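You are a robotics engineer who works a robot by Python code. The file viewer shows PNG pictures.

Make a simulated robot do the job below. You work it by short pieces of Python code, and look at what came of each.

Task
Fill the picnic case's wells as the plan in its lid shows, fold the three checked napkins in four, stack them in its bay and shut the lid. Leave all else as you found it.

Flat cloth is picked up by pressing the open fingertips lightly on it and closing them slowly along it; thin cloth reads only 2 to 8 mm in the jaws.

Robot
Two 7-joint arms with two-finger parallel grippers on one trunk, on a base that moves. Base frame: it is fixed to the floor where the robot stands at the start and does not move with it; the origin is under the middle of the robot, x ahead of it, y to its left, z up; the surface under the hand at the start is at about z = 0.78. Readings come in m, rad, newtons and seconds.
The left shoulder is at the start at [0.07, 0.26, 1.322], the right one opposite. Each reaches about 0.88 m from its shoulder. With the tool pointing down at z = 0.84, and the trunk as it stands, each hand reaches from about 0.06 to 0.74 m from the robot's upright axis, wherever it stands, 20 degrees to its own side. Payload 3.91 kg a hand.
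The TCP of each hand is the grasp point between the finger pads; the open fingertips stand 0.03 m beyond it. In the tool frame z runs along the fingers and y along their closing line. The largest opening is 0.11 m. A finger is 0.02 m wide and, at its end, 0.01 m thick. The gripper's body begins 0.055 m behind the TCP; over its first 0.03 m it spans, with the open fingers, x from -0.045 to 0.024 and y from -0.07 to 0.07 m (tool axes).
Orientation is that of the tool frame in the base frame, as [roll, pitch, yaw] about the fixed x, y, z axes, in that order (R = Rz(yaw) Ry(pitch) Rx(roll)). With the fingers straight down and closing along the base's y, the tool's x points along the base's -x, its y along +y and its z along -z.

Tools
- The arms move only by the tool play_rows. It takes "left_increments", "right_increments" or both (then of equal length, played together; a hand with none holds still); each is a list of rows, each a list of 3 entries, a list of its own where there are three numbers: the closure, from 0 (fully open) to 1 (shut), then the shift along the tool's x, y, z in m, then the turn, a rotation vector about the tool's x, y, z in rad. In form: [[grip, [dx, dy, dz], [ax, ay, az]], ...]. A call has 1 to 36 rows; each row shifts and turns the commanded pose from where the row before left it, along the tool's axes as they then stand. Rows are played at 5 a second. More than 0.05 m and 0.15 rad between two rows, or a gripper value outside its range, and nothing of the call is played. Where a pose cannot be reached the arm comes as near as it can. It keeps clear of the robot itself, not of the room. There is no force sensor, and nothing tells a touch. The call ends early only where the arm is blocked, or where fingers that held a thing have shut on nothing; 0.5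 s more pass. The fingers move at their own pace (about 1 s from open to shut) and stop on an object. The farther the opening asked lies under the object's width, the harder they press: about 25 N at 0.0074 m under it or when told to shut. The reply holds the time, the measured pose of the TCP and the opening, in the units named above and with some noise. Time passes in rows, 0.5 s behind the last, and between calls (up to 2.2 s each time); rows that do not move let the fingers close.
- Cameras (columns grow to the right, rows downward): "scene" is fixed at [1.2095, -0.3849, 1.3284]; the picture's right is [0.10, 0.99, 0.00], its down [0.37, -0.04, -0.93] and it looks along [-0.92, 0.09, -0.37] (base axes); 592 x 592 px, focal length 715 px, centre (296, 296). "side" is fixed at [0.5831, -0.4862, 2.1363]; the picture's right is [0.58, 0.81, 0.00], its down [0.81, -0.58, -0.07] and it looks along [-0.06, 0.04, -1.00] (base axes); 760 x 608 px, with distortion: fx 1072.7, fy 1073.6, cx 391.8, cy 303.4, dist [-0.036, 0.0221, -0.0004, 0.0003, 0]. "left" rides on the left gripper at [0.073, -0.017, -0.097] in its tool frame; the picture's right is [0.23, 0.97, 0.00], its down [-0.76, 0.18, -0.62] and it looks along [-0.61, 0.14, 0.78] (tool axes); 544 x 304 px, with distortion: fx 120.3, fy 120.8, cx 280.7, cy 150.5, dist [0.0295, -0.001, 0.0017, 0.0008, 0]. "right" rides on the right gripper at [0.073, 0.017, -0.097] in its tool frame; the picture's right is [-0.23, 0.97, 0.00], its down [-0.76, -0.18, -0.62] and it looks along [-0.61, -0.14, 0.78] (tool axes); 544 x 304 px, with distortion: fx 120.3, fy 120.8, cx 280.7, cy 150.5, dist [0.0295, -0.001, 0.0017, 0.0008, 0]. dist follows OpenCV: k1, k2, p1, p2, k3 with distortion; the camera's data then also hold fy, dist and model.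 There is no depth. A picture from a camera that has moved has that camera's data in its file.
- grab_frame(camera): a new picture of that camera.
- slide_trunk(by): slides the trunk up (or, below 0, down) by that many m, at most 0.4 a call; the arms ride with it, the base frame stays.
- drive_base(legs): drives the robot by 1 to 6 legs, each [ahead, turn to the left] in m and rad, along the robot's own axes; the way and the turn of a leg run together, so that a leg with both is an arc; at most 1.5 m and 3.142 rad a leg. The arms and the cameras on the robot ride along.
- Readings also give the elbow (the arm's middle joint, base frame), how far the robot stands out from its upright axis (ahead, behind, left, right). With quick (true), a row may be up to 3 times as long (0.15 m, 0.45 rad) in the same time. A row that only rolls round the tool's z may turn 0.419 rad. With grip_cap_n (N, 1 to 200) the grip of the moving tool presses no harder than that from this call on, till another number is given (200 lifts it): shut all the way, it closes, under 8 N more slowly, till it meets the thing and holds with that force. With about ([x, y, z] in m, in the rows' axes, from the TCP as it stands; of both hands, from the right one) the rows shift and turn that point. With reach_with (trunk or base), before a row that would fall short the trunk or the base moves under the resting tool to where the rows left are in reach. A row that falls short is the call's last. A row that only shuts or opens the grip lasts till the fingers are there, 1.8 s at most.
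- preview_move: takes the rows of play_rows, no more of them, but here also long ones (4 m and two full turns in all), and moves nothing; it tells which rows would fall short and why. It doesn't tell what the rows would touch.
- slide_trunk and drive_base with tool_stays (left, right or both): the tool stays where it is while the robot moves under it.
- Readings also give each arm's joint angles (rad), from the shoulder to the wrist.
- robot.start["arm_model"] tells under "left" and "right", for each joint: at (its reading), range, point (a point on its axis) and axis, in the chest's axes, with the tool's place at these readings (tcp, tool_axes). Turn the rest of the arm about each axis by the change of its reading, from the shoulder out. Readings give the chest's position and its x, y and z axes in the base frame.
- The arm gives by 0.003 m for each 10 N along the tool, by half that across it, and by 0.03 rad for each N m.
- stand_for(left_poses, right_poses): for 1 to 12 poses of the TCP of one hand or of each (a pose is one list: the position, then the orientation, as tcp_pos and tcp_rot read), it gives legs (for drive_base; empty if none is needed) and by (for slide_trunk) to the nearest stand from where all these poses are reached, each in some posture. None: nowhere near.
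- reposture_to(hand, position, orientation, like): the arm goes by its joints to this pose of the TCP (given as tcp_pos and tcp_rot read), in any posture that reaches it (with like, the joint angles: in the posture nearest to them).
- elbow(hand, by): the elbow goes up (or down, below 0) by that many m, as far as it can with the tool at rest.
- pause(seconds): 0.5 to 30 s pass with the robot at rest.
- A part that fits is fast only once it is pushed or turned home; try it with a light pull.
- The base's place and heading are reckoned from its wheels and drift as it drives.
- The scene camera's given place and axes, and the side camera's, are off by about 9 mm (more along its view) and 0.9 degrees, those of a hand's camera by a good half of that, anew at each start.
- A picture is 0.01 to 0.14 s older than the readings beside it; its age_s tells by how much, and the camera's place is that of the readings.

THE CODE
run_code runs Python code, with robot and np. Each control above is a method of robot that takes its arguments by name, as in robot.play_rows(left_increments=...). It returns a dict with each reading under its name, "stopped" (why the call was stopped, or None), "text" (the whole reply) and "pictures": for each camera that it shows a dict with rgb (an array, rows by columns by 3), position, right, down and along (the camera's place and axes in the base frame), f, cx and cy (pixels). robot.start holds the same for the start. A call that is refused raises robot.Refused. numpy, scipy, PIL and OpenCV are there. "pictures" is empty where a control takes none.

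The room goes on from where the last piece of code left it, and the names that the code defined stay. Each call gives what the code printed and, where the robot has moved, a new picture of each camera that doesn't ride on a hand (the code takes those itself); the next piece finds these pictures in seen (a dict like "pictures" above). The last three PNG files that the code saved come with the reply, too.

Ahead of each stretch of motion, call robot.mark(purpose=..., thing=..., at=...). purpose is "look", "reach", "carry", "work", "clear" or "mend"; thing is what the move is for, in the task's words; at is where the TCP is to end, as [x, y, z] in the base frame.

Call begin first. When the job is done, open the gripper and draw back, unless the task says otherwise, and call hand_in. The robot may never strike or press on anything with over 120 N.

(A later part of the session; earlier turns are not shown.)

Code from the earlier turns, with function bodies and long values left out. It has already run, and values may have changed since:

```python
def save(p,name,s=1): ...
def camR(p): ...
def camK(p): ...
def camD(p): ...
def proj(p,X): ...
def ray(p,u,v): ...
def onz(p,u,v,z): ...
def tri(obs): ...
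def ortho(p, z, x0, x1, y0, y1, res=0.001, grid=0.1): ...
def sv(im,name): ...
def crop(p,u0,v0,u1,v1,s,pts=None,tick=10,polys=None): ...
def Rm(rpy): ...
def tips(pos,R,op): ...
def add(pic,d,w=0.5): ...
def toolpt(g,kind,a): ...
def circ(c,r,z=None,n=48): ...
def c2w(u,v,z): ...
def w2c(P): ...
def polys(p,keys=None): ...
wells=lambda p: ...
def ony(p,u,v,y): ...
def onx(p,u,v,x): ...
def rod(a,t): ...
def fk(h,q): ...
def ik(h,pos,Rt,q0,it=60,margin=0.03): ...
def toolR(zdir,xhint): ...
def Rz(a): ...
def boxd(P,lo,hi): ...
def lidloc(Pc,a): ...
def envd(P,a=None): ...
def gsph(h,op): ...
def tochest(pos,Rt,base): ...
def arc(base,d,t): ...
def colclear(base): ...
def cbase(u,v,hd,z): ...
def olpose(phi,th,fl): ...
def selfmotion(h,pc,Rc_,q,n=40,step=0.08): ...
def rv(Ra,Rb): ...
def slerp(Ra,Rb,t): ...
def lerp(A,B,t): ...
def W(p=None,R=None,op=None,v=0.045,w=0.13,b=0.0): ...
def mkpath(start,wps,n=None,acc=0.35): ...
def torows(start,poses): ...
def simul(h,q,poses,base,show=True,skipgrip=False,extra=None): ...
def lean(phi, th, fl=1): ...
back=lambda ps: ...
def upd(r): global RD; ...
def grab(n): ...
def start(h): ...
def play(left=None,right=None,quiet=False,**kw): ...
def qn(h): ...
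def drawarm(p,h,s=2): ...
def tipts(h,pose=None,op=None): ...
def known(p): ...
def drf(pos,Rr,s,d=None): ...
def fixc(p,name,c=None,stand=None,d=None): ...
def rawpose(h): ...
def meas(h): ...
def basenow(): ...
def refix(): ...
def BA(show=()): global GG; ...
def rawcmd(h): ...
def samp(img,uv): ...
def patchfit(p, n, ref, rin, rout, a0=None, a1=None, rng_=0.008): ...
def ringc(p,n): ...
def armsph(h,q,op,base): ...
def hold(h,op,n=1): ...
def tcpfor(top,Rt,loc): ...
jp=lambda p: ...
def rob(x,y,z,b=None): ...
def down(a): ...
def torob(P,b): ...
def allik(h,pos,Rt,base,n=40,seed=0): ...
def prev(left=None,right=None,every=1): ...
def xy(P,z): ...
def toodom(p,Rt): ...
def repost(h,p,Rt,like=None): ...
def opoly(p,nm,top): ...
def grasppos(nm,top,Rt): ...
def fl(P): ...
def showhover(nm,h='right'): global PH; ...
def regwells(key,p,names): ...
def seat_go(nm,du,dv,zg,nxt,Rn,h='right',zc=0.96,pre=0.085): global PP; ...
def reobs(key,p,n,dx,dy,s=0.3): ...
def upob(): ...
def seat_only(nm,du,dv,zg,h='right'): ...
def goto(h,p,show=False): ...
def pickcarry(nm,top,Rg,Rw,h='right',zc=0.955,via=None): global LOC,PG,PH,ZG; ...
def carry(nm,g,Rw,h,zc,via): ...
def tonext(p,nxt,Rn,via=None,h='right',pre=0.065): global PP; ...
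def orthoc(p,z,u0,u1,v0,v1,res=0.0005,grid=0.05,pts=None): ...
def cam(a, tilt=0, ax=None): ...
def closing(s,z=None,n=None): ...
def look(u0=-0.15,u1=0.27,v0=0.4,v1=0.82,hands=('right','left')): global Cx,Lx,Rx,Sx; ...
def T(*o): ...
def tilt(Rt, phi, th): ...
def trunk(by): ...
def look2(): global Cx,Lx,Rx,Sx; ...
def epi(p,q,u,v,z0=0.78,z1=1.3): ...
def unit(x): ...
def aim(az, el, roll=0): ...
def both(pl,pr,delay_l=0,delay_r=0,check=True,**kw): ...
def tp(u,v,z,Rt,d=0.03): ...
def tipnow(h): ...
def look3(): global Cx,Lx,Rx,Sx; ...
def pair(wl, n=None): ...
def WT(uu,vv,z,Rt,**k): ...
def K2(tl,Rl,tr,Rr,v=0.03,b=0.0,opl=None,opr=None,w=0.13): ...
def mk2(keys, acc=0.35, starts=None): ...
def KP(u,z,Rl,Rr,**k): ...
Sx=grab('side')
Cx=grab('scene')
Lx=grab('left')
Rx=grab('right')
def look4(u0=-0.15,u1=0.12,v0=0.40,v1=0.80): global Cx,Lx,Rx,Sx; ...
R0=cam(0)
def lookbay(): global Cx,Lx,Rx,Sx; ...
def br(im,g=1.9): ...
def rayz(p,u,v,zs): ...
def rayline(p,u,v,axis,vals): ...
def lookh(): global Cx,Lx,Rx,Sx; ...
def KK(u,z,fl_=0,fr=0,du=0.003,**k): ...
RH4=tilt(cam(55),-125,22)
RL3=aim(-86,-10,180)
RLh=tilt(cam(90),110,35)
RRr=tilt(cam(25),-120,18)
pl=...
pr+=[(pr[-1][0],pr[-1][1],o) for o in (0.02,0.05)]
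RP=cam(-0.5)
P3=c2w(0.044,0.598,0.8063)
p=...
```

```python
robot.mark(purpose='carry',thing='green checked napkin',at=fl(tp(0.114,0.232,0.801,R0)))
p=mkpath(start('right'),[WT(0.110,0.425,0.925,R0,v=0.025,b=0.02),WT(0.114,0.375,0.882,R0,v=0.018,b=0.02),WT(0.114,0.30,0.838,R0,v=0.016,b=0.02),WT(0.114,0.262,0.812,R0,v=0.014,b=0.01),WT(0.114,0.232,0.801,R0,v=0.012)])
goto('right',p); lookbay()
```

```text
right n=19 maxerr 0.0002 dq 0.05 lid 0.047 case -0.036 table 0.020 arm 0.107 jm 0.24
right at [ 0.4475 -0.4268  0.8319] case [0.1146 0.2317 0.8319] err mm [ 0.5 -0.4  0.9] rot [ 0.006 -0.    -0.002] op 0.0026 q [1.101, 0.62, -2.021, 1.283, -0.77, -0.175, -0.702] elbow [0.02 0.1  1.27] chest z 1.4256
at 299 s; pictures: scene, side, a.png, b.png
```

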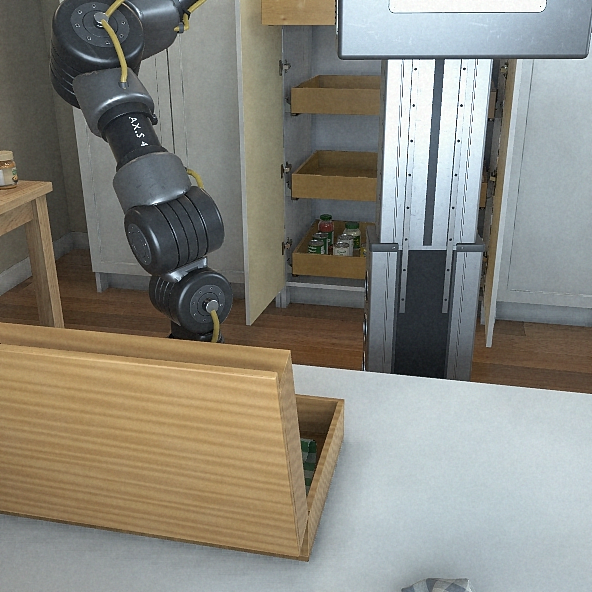

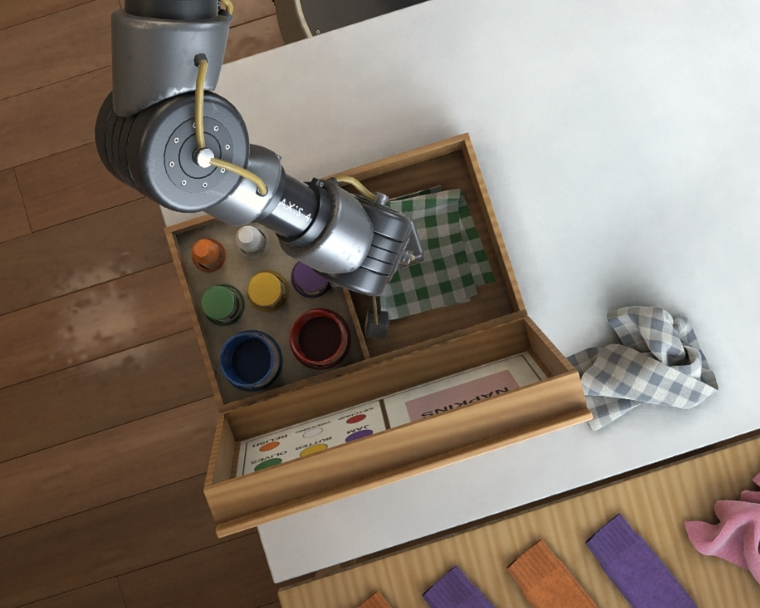

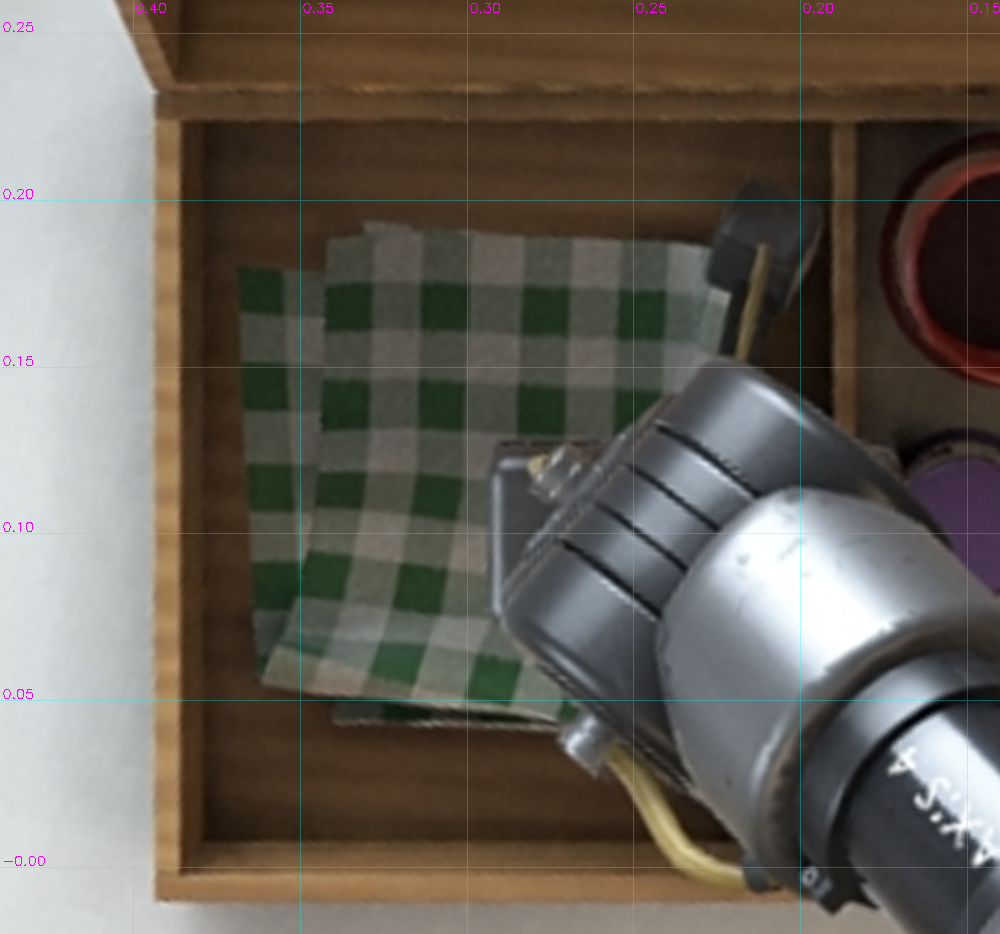

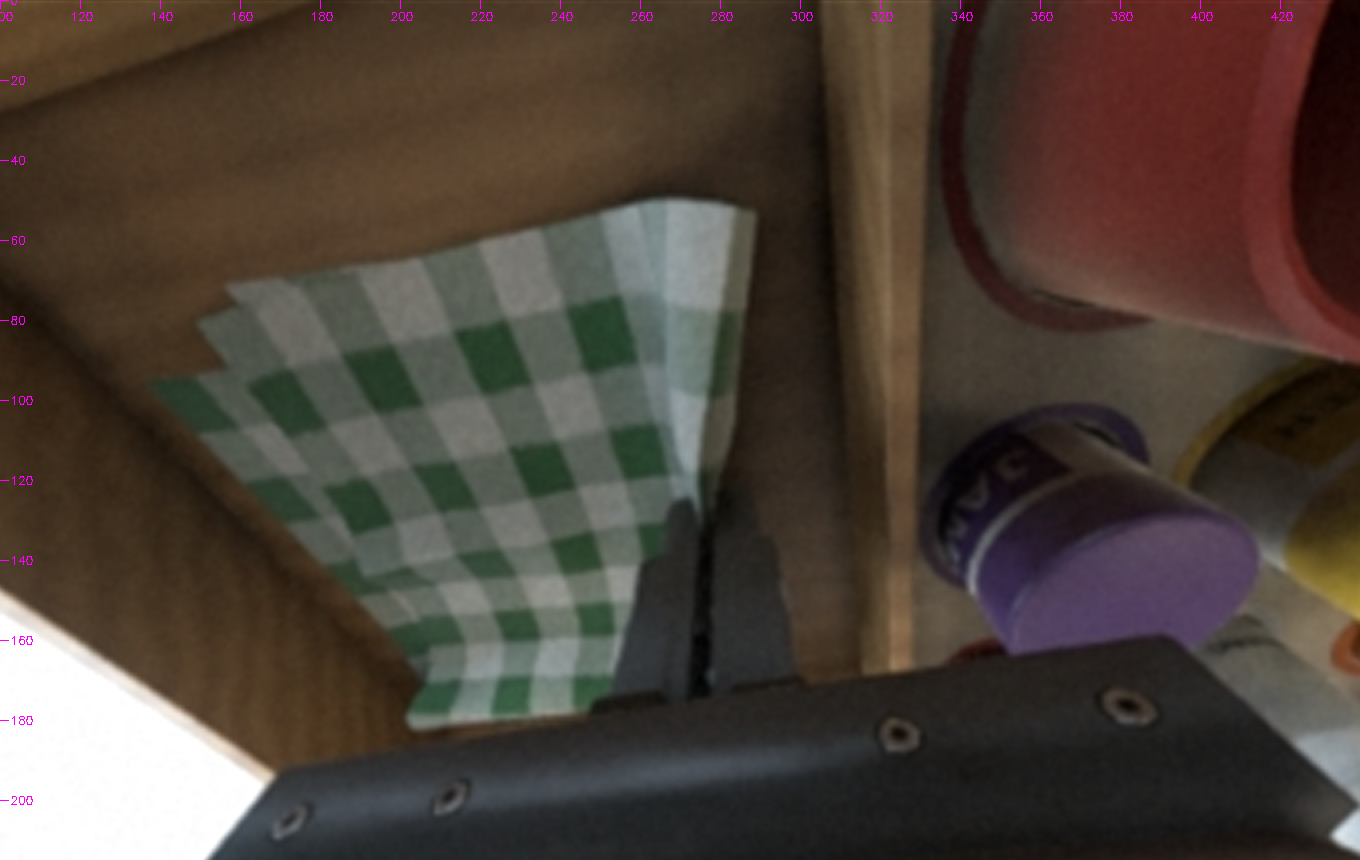

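```python
robot.mark(purpose='clear',thing='green checked napkin',at=fl(tp(0.11,0.25,0.90,R0)))
s=start('right'); p=[(s[0],R0,0.014),(s[0],R0,0.024)]
p+=mkpath(p[-1],[WT(0.114,0.223,0.822,R0,v=0.012,b=0.008),WT(0.114,0.220,0.85,R0,v=0.02,b=0.01),WT(0.10,0.27,0.92,R0,v=0.03)])
pl=mkpath(start('left'),[WT(0.09,0.60,1.235,RLh,v=0.02)],n=len(p)+2)
both(pl,p); lookbay()
sv(np.hstack([crop(Cx,452,90,592,290,5,tick=10),crop(Cx,452,290,592,490,5,tick=10)]),'c.png')
```

```text
left n=11 maxerr 0.0001 dq 0.05 lid 0.344 case 0.446 table 0.445 arm 0.496 jm 0.43
right n=11 maxerr 0.0002 dq 0.08 lid 0.047 case -0.034 table 0.020 arm 0.107 jm 0.43
left at [ 0.5384 -0.0521  1.2603] case [0.0846 0.6161 1.2603] err mm [ 0.4 -0.2  0.7] rot [0.004 0.003 0.007] op 0.0017 q [1.7, 0.494, -1.569, 1.897, -0.983, 0.113, 1.279] elbow [-0.08  0.96  1.47] chest z 1.4249
right at [ 0.4456 -0.3872  0.9504] case [0.1005 0.2688 0.9504] err mm [ 0.1 -1.3  0.4] rot [ 0.006 -0.    -0.002] op 0.0244 q [1.306, 0.702, -1.936, 1.688, -1.051, -0.258, -0.428] elbow [0.04 0.07 1.33] chest z 1.4249
at 301 s; pictures: scene, side, a.png, b.png, c.png
```

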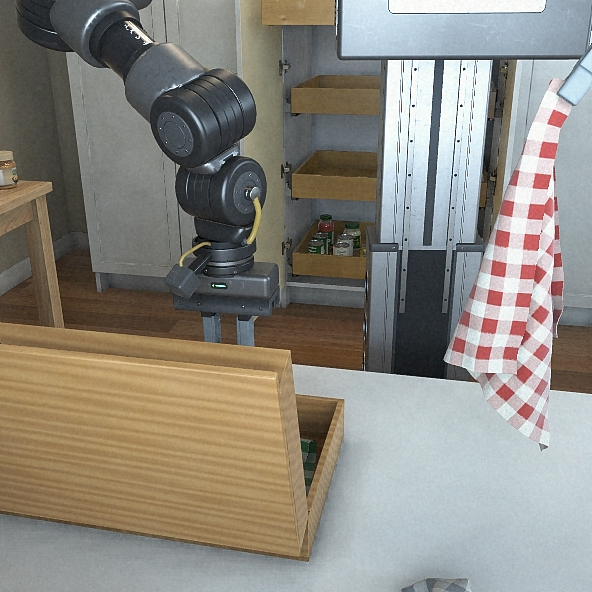

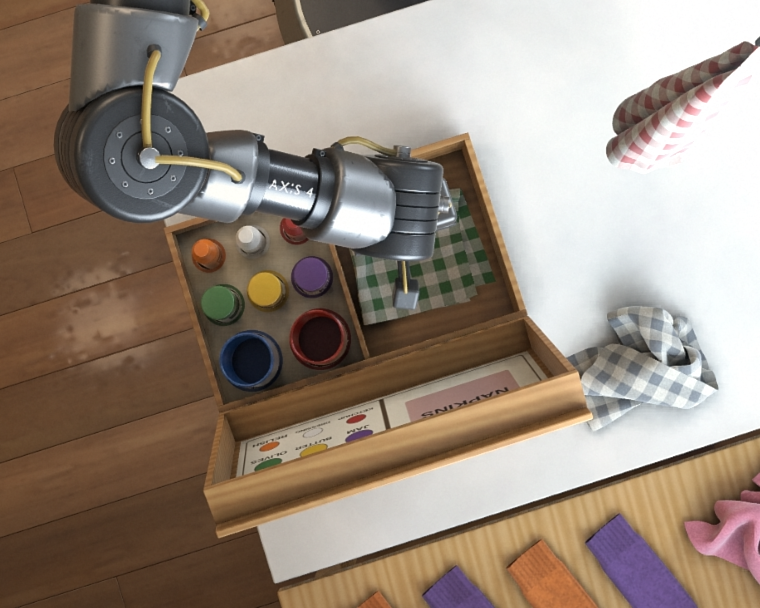

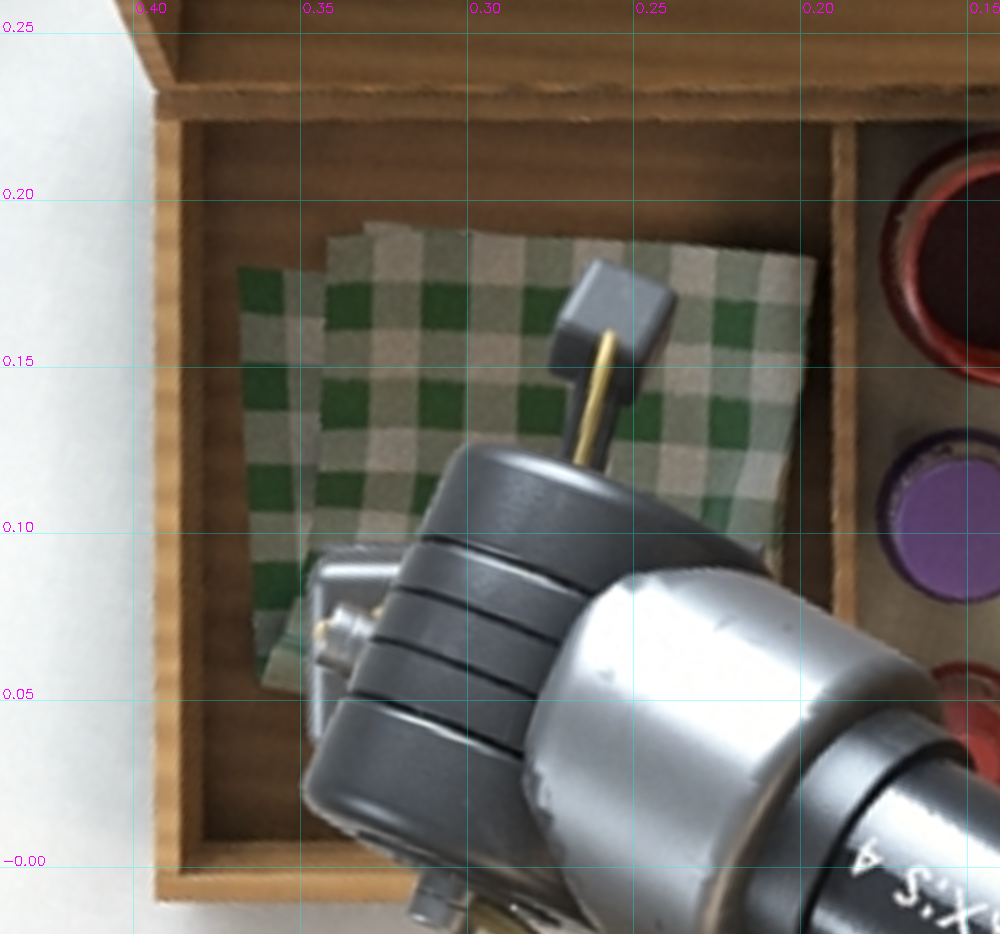

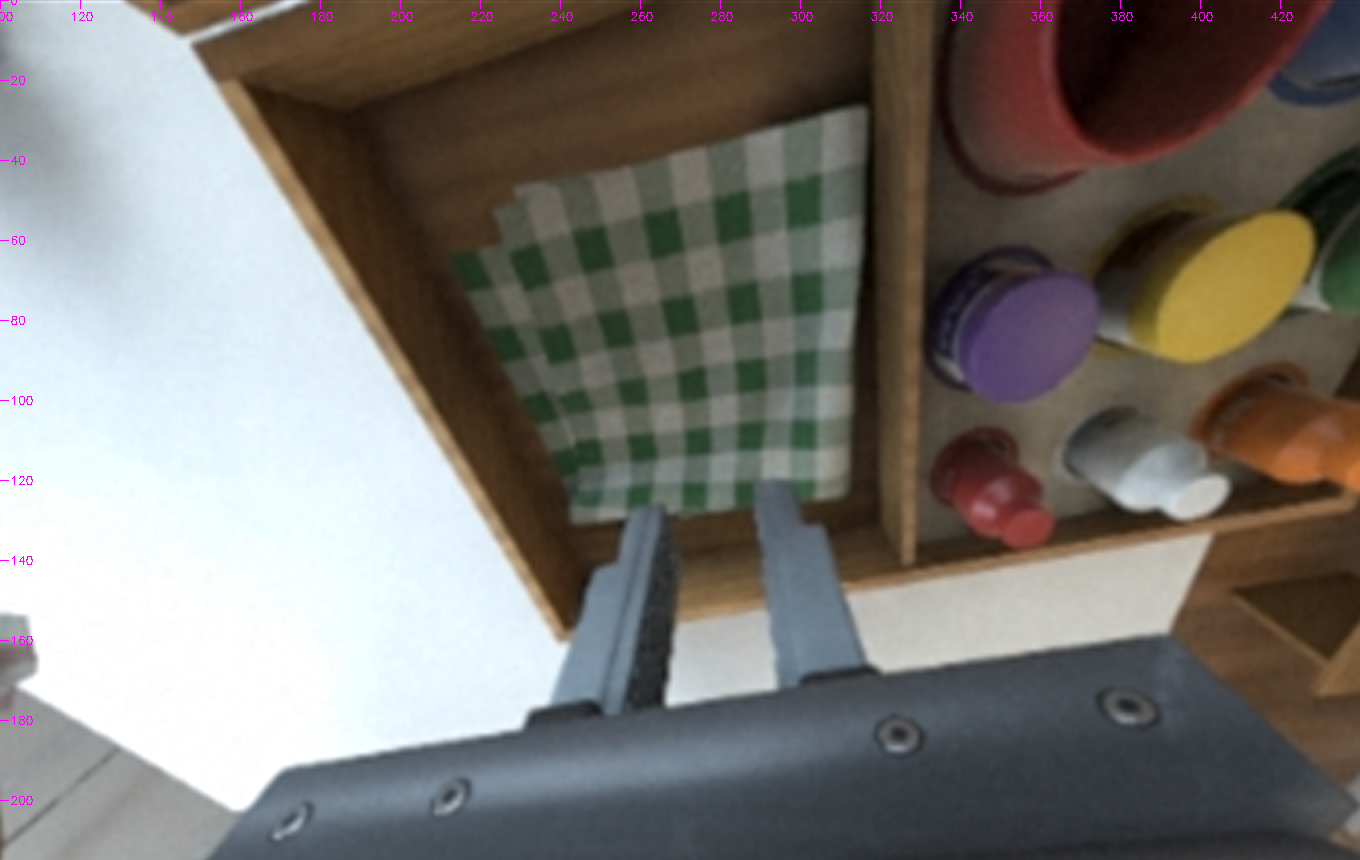

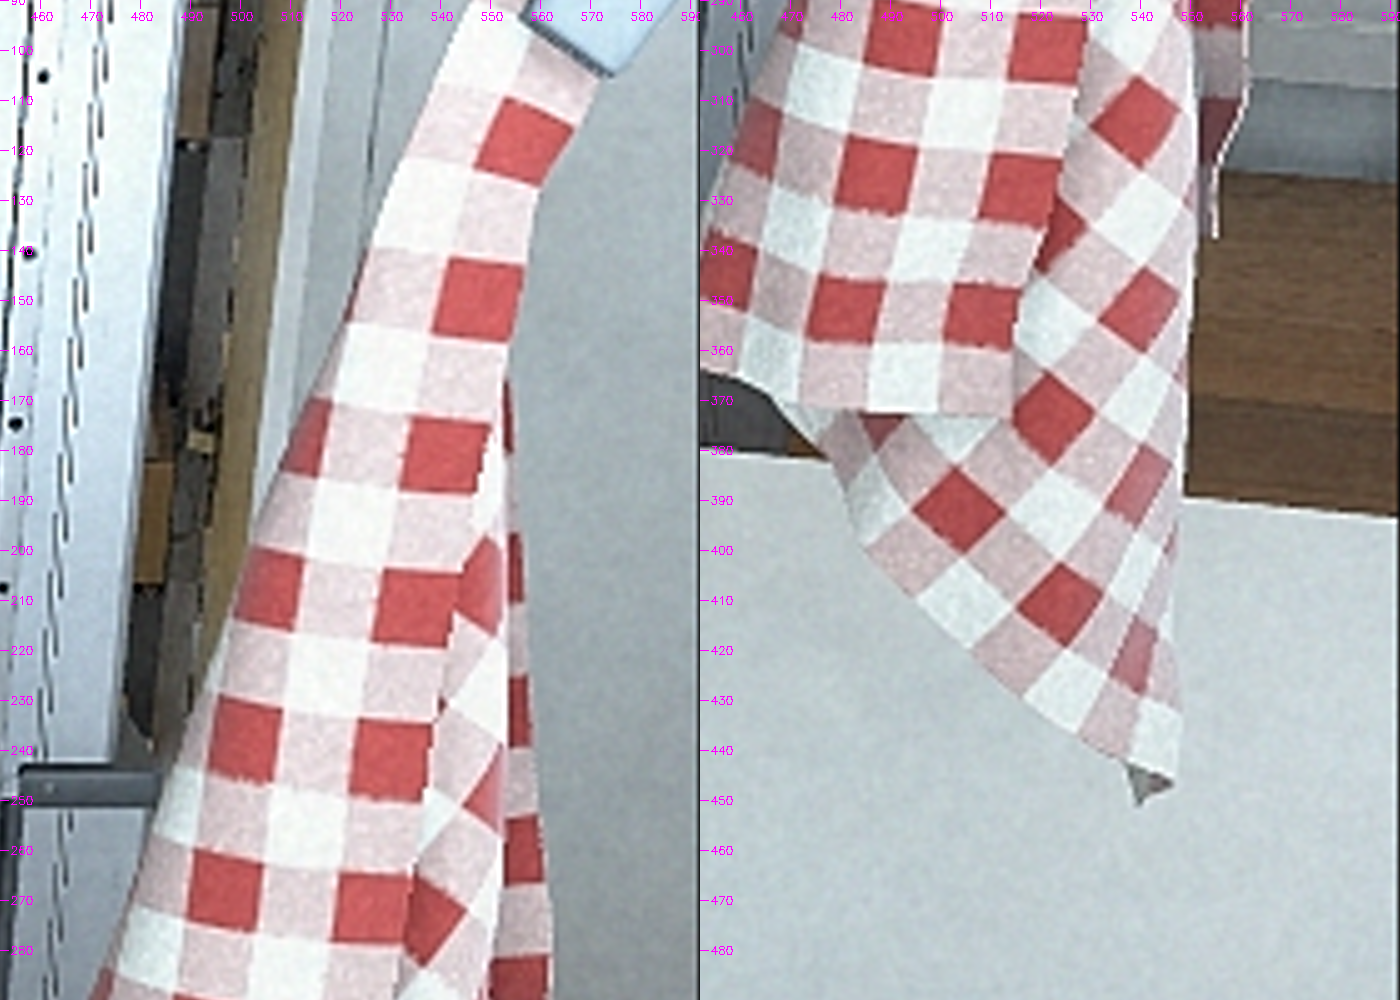

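```python
lookh()
sv(crop(Lx,200,0,350,140,8,tick=10),'b.png'); sv(crop(Rx,0,100,150,260,6,tick=10),'c.png')
```

```text
at 304 s; pictures: a.png, b.png, c.png
```

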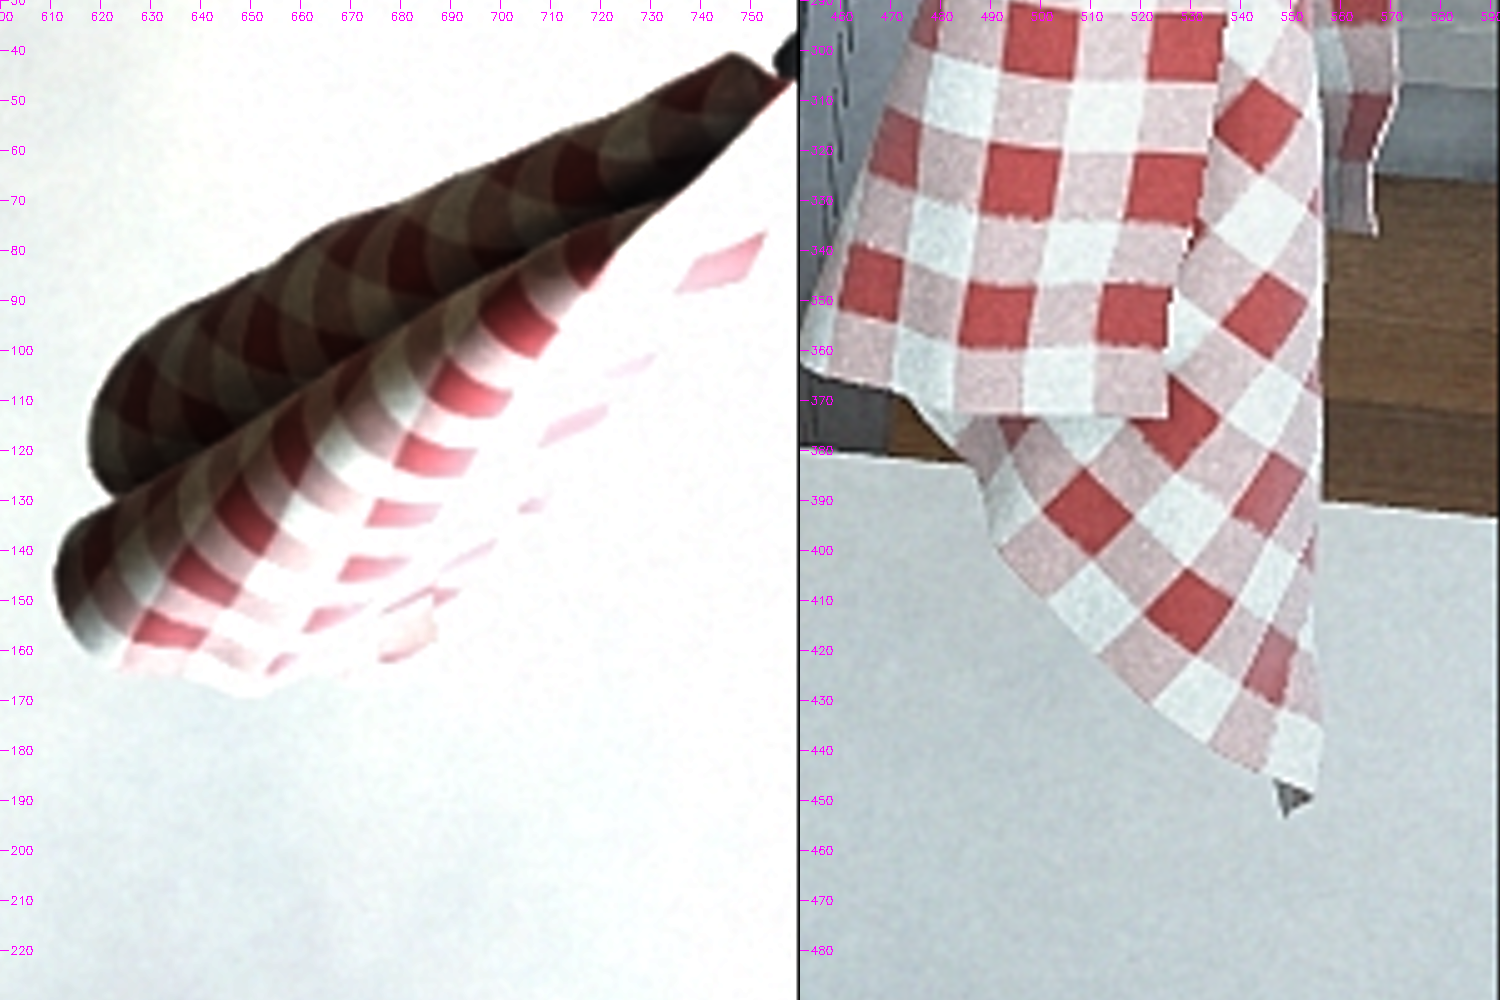

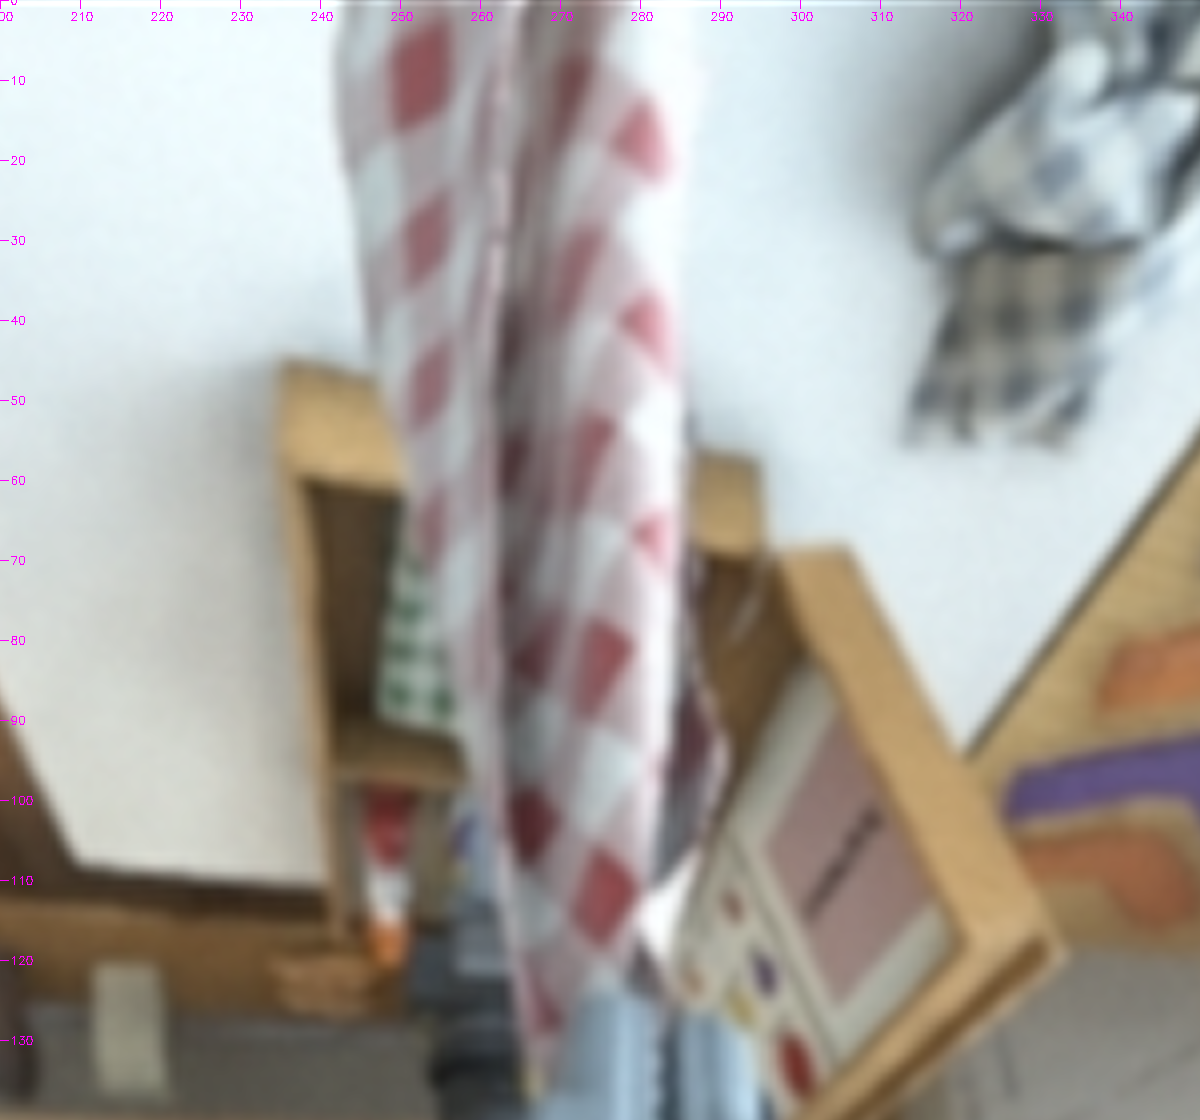

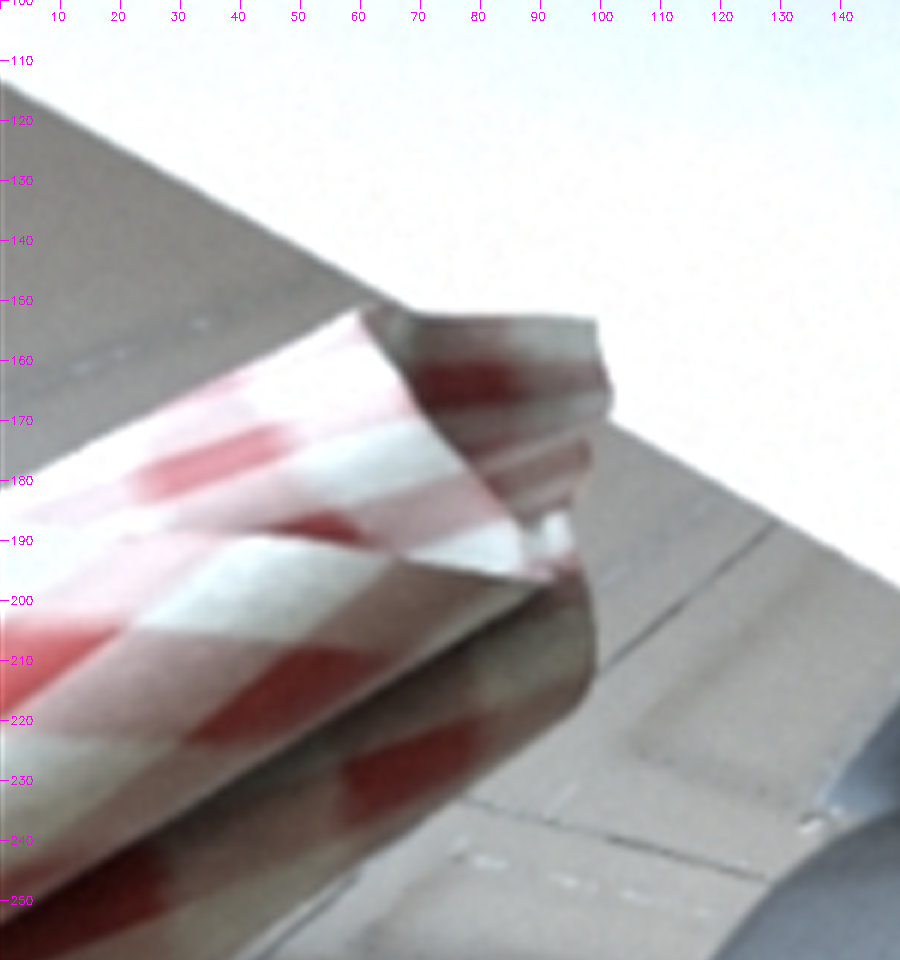

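```python
def yawlean(a,ph,th): return tilt(cam(a),ph,th)
for (a,ph,th) in [(235,235,28),(235,200,28),(225,180,30)]:
    wp=[WT(0.08,0.585,1.235,yawlean(90+(a-90)*0.5,110+(ph-110)*0.5,30),v=0.02,w=0.11,b=0.05),WT(0.07,0.57,1.235,yawlean(a,ph,th),v=0.02,w=0.11)]
    pl=mkpath(start('left'),wp)
    print(a,ph,th,len(pl),np.round(simul('left',qn('left'),pl,basenow(),show=False),2),prev(left=pl))
for rl in (0,180,-180):
    RR4=aim(60,-10,rl)
    pr=mkpath(start('right'),[WT(0.06,0.40,0.97,RR4,op=0.034,v=0.03)])
    print(rl,len(pr),np.round(simul('right',qn('right'),pr,basenow(),show=False),2),prev(right=pr))
```

```text
left n=25 maxerr 0.2278 dq 0.60 lid 0.290 case 0.436 table 0.450 arm 0.395 jm 0.03
235 235 28 25 [ 2.03 -0.37 -2.54  0.52 -1.44  1.36  2.97] left hand would fall short: row 13, 14, 15, 16, 17, 18, 19, 20, 21, 22, 23, 24 (row 13: joint 5, 7 at its end (1 is at the shoulder); short by 0.003 m and 0.07 rad; another posture of the arm reaches the last pose; with reach_with the robot looks for a place from which the rows are in reach)
left n=24 maxerr 0.1668 dq 1.44 lid 0.270 case 0.390 table 0.405 arm 0.281 jm 0.03
235 200 28 24 [ 0.44 -0.37 -0.35  2.06 -0.68 -1.98  1.67] left hand would fall short: row 14, 15, 16, 17, 18, 19, 20, 21, 22, 23 (row 14: joint 5, 7 at its end (1 is at the shoulder); short by 0.003 m and 0.105 rad; another posture of the arm reaches the last pose; with reach_with the robot looks for a place from which the rows are in reach)
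left n=23 maxerr 0.1585 dq 0.19 lid 0.265 case 0.375 table 0.385 arm 0.384 jm 0.03
225 180 30 23 [ 0.95  0.23 -0.83  1.97 -1.44 -0.96  2.97] left hand would fall short: row 14, 15, 16, 17, 18, 19, 20, 21, 22 (row 14: joint 5, 7 at its end (1 is at the shoulder); short by 0.003 m and 0.052 rad; another posture of the arm reaches the last pose; with reach_with the robot looks for a place from which the rows are in reach)
right n=16 maxerr 0.0002 dq 0.24 lid 0.104 case 0.080 table 0.139 arm 0.116 jm 0.44
0 16 [ 0.68  0.86 -1.98  1.73  0.81  0.11 -2.29] every row is in reach
right n=21 maxerr 0.0002 dq 0.10 lid 0.098 case 0.059 table 0.114 arm 0.120 jm 0.43
180 21 [ 0.27  0.89 -1.3   1.76  0.37  0.19  0.68] every row is in reach
right n=21 maxerr 0.0002 dq 0.10 lid 0.098 case 0.059 table 0.114 arm 0.120 jm 0.43
-180 21 [ 0.27  0.89 -1.3   1.76  0.37  0.19  0.68] every row is in reach
at 305 s; pictures: scene, side
```

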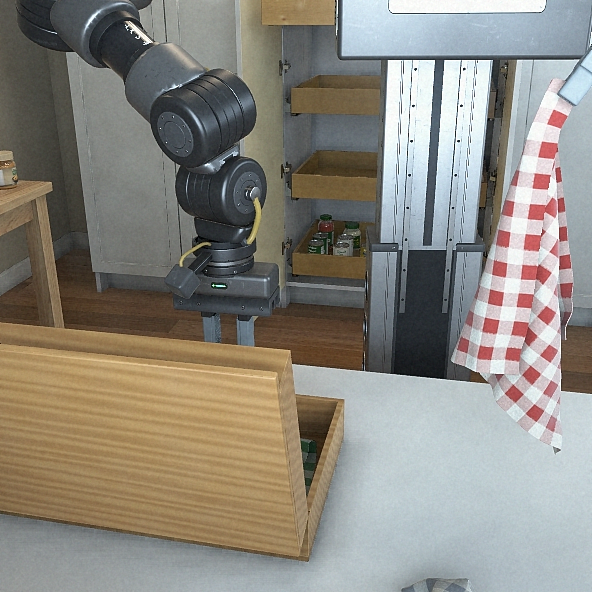

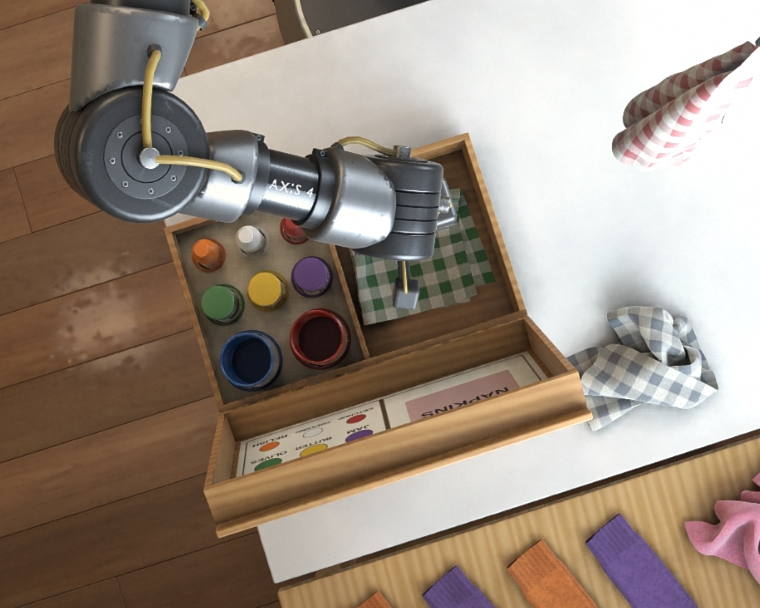

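```python
wp=[WT(0.085,0.60,1.233,yawlean(25,115,32),v=0.02,w=0.14,b=0.05),WT(0.08,0.595,1.23,yawlean(-45,125,28),v=0.02,w=0.14,b=0.05),WT(0.075,0.59,1.23,yawlean(-110,130,26),v=0.02,w=0.14)]
pl=mkpath(start('left'),wp)
RR4=aim(60,-10,0)
pr=mkpath(start('right'),[WT(0.05,0.42,0.975,RR4,op=0.034,v=0.03)],n=len(pl))
robot.mark(purpose='mend',thing='red checked napkin',at=fl(pr[-1][0]))
both(pl,pr)
def lookh2():
    global Sx,Cx,Lx,Rx
    Sx=grab('side'); Cx=grab('scene'); Lx=grab('left'); Rx=grab('right')
    im=crop(Sx,590,30,750,230,5,tick=10); im=np.clip(255*(im/255.)**2.0,0,255).astype(np.uint8)
    sv(np.hstack([im,crop(Cx,452,280,592,480,5,tick=10)]),'a.png')
    sv(crop(Rx,195,0,375,180,6,tick=10),'b.png')
lookh2()
```

```text
left n=28 maxerr 0.0002 dq 0.13 lid 0.344 case 0.436 table 0.446 arm 0.491 jm 0.49
right n=28 maxerr 0.0002 dq 0.14 lid 0.102 case 0.080 table 0.139 arm 0.126 jm 0.43
left at [ 0.5165 -0.0618  1.2569] case [0.0667 0.6001 1.2569] err mm [ 0.1 -0.  -0.1] rot [-0.001  0.002  0.003] op 0.0017 q [1.988, 0.323, -1.902, 2.018, -0.857, 0.0, -1.958] elbow [-0.08  0.9   1.56] chest z 1.4248
right at [ 0.4231 -0.2484  0.9815] case [0.036  0.3937 0.9815] err mm [ 0.5 -0.9  1.3] rot [0.001 0.004 0.004] op 0.0336 q [0.668, 0.841, -1.97, 1.78, 0.803, 0.054, -2.334] elbow [-0.09  0.01  1.2 ] chest z 1.4248
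at 312 s; pictures: scene, side, a.png, b.png
```

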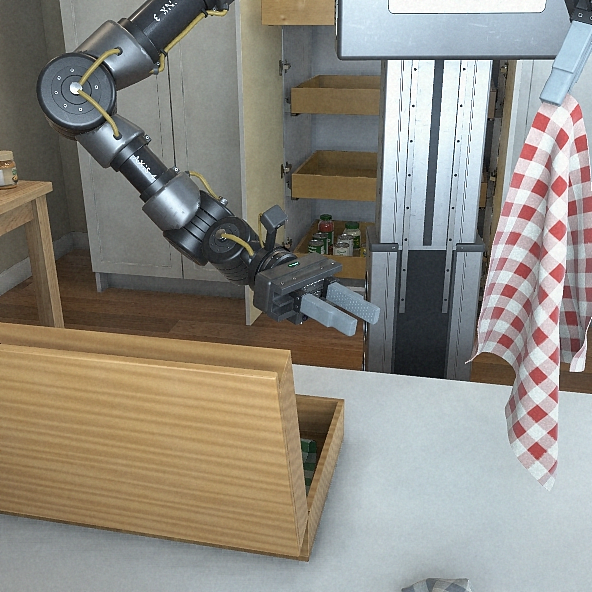

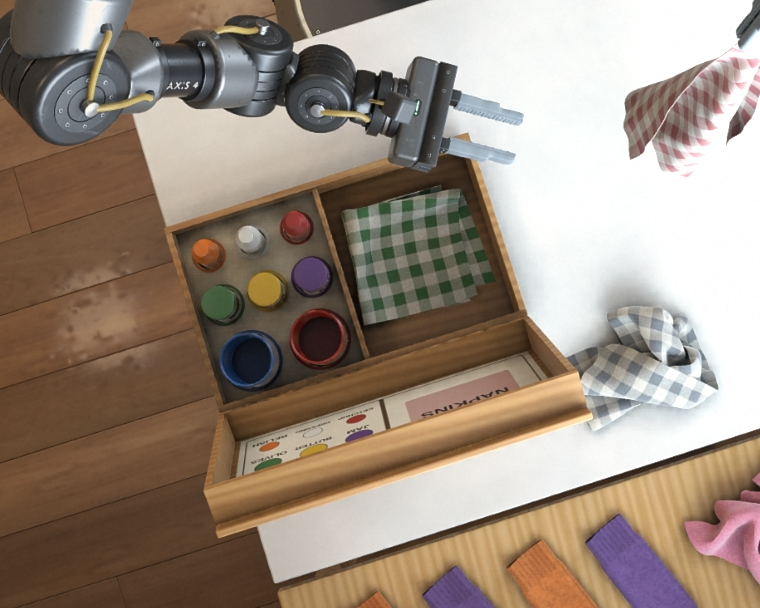

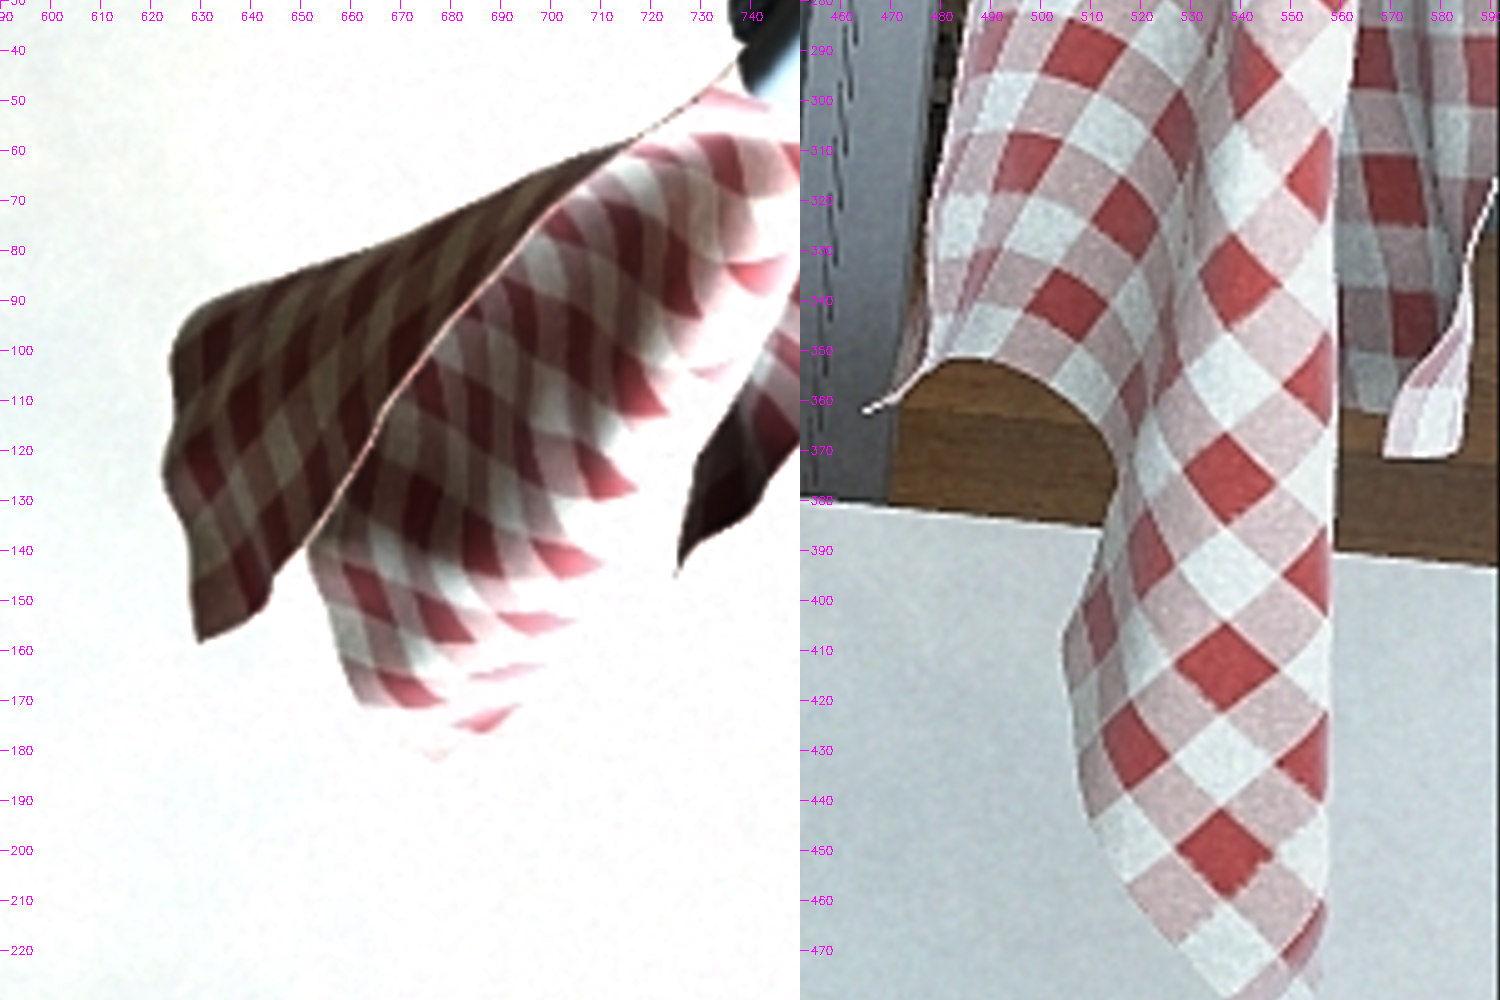

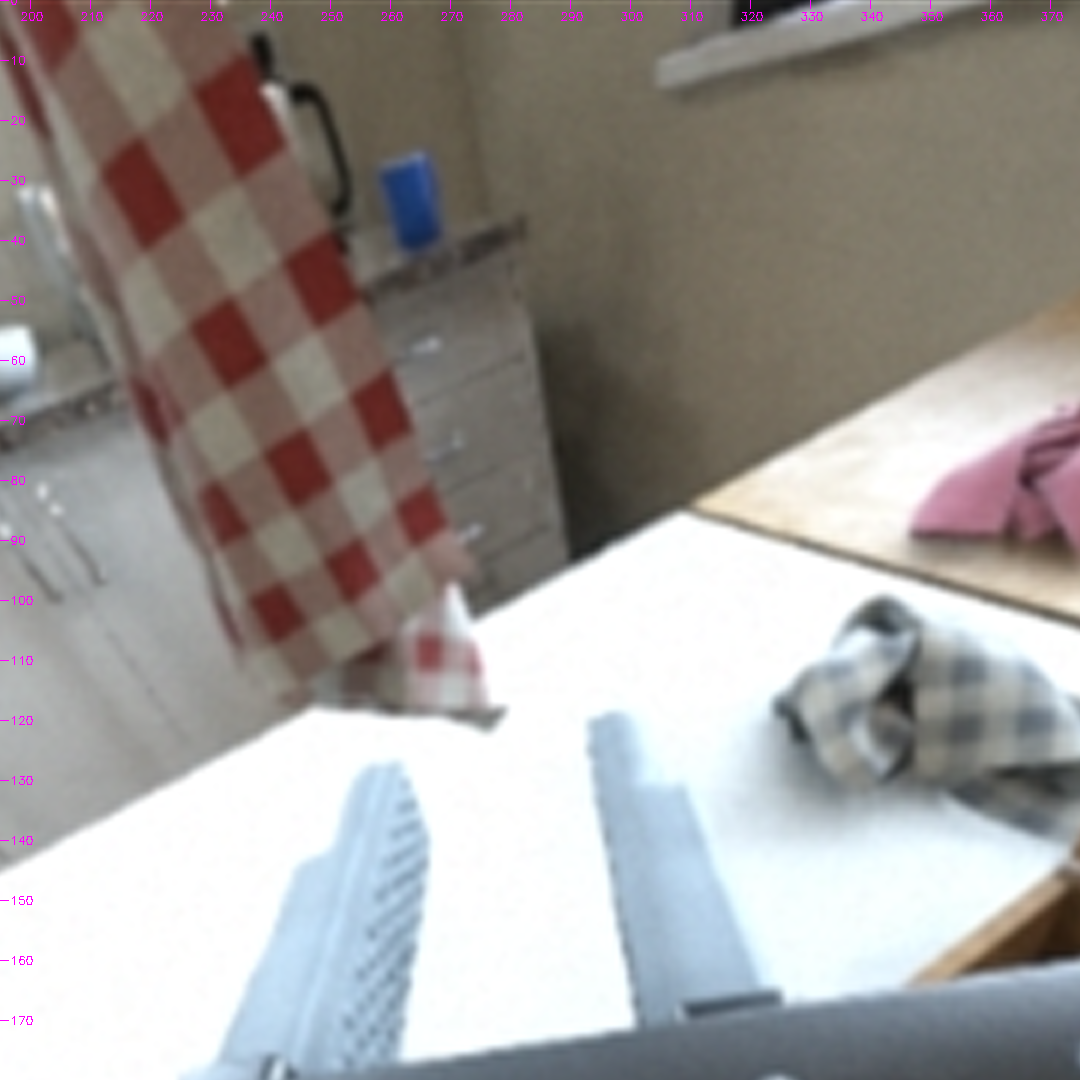

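```python
lookh2()
for (a,ph,th) in [(-160,70,26),(-165,60,22),(-175,50,20),(-185,40,20)]:
    pl=mkpath(start('left'),[WT(0.04,0.60,1.225,yawlean(a,ph,th),v=0.02,w=0.12)])
    print(a,ph,th,len(pl),np.round(simul('left',qn('left'),pl,basenow(),show=False),2),prev(left=pl))
for az in (100,115,130):
    pr=mkpath(start('right'),[WT(0.03,0.50,0.97,aim(az,-10,0),op=0.034,v=0.03)])
    print(az,len(pr),np.round(simul('right',qn('right'),pr,basenow(),show=False),2),prev(right=pr))
```

```text
left n=10 maxerr 0.0002 dq 0.13 lid 0.346 case 0.436 table 0.441 arm 0.470 jm 0.08
-160 70 26 10 [ 1.98  0.32 -1.99  1.8  -0.78  0.56 -2.92] every row is in reach
left n=11 maxerr 0.0002 dq 0.12 lid 0.346 case 0.436 table 0.441 arm 0.459 jm 0.03
-165 60 22 11 [ 2.05  0.22 -2.1   1.75 -0.75  0.64 -2.97] every row is in reach
left n=12 maxerr 0.0002 dq 0.23 lid 0.346 case 0.436 table 0.441 arm 0.452 jm 0.03
-175 50 20 12 [ 2.23  0.04 -2.44  1.74 -0.33  0.76 -2.97] every row is in reach
left n=14 maxerr 0.0227 dq 0.28 lid 0.346 case 0.434 table 0.442 arm 0.446 jm 0.03
-185 40 20 14 [ 2.28 -0.05 -2.54  1.72 -0.18  0.82 -2.97] every row is in reach
right n=8 maxerr 0.0000 dq 0.10 lid 0.148 case 0.099 table 0.157 arm 0.100 jm 0.47
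100 8 [ 0.97  0.63 -2.09  1.45  0.4   0.63 -2.19] every row is in reach
right n=10 maxerr 0.0000 dq 0.12 lid 0.124 case 0.099 table 0.157 arm 0.100 jm 0.42
115 10 [ 1.04  0.52 -2.14  1.24  0.32  0.93 -2.18] every row is in reach
right n=12 maxerr 0.0001 dq 0.13 lid 0.096 case 0.100 table 0.157 arm 0.064 jm 0.37
130 12 [ 1.08  0.38 -2.19  1.    0.27  1.25 -2.19] every row is in reach
at 315 s; pictures: scene, side, a.png, b.png
```

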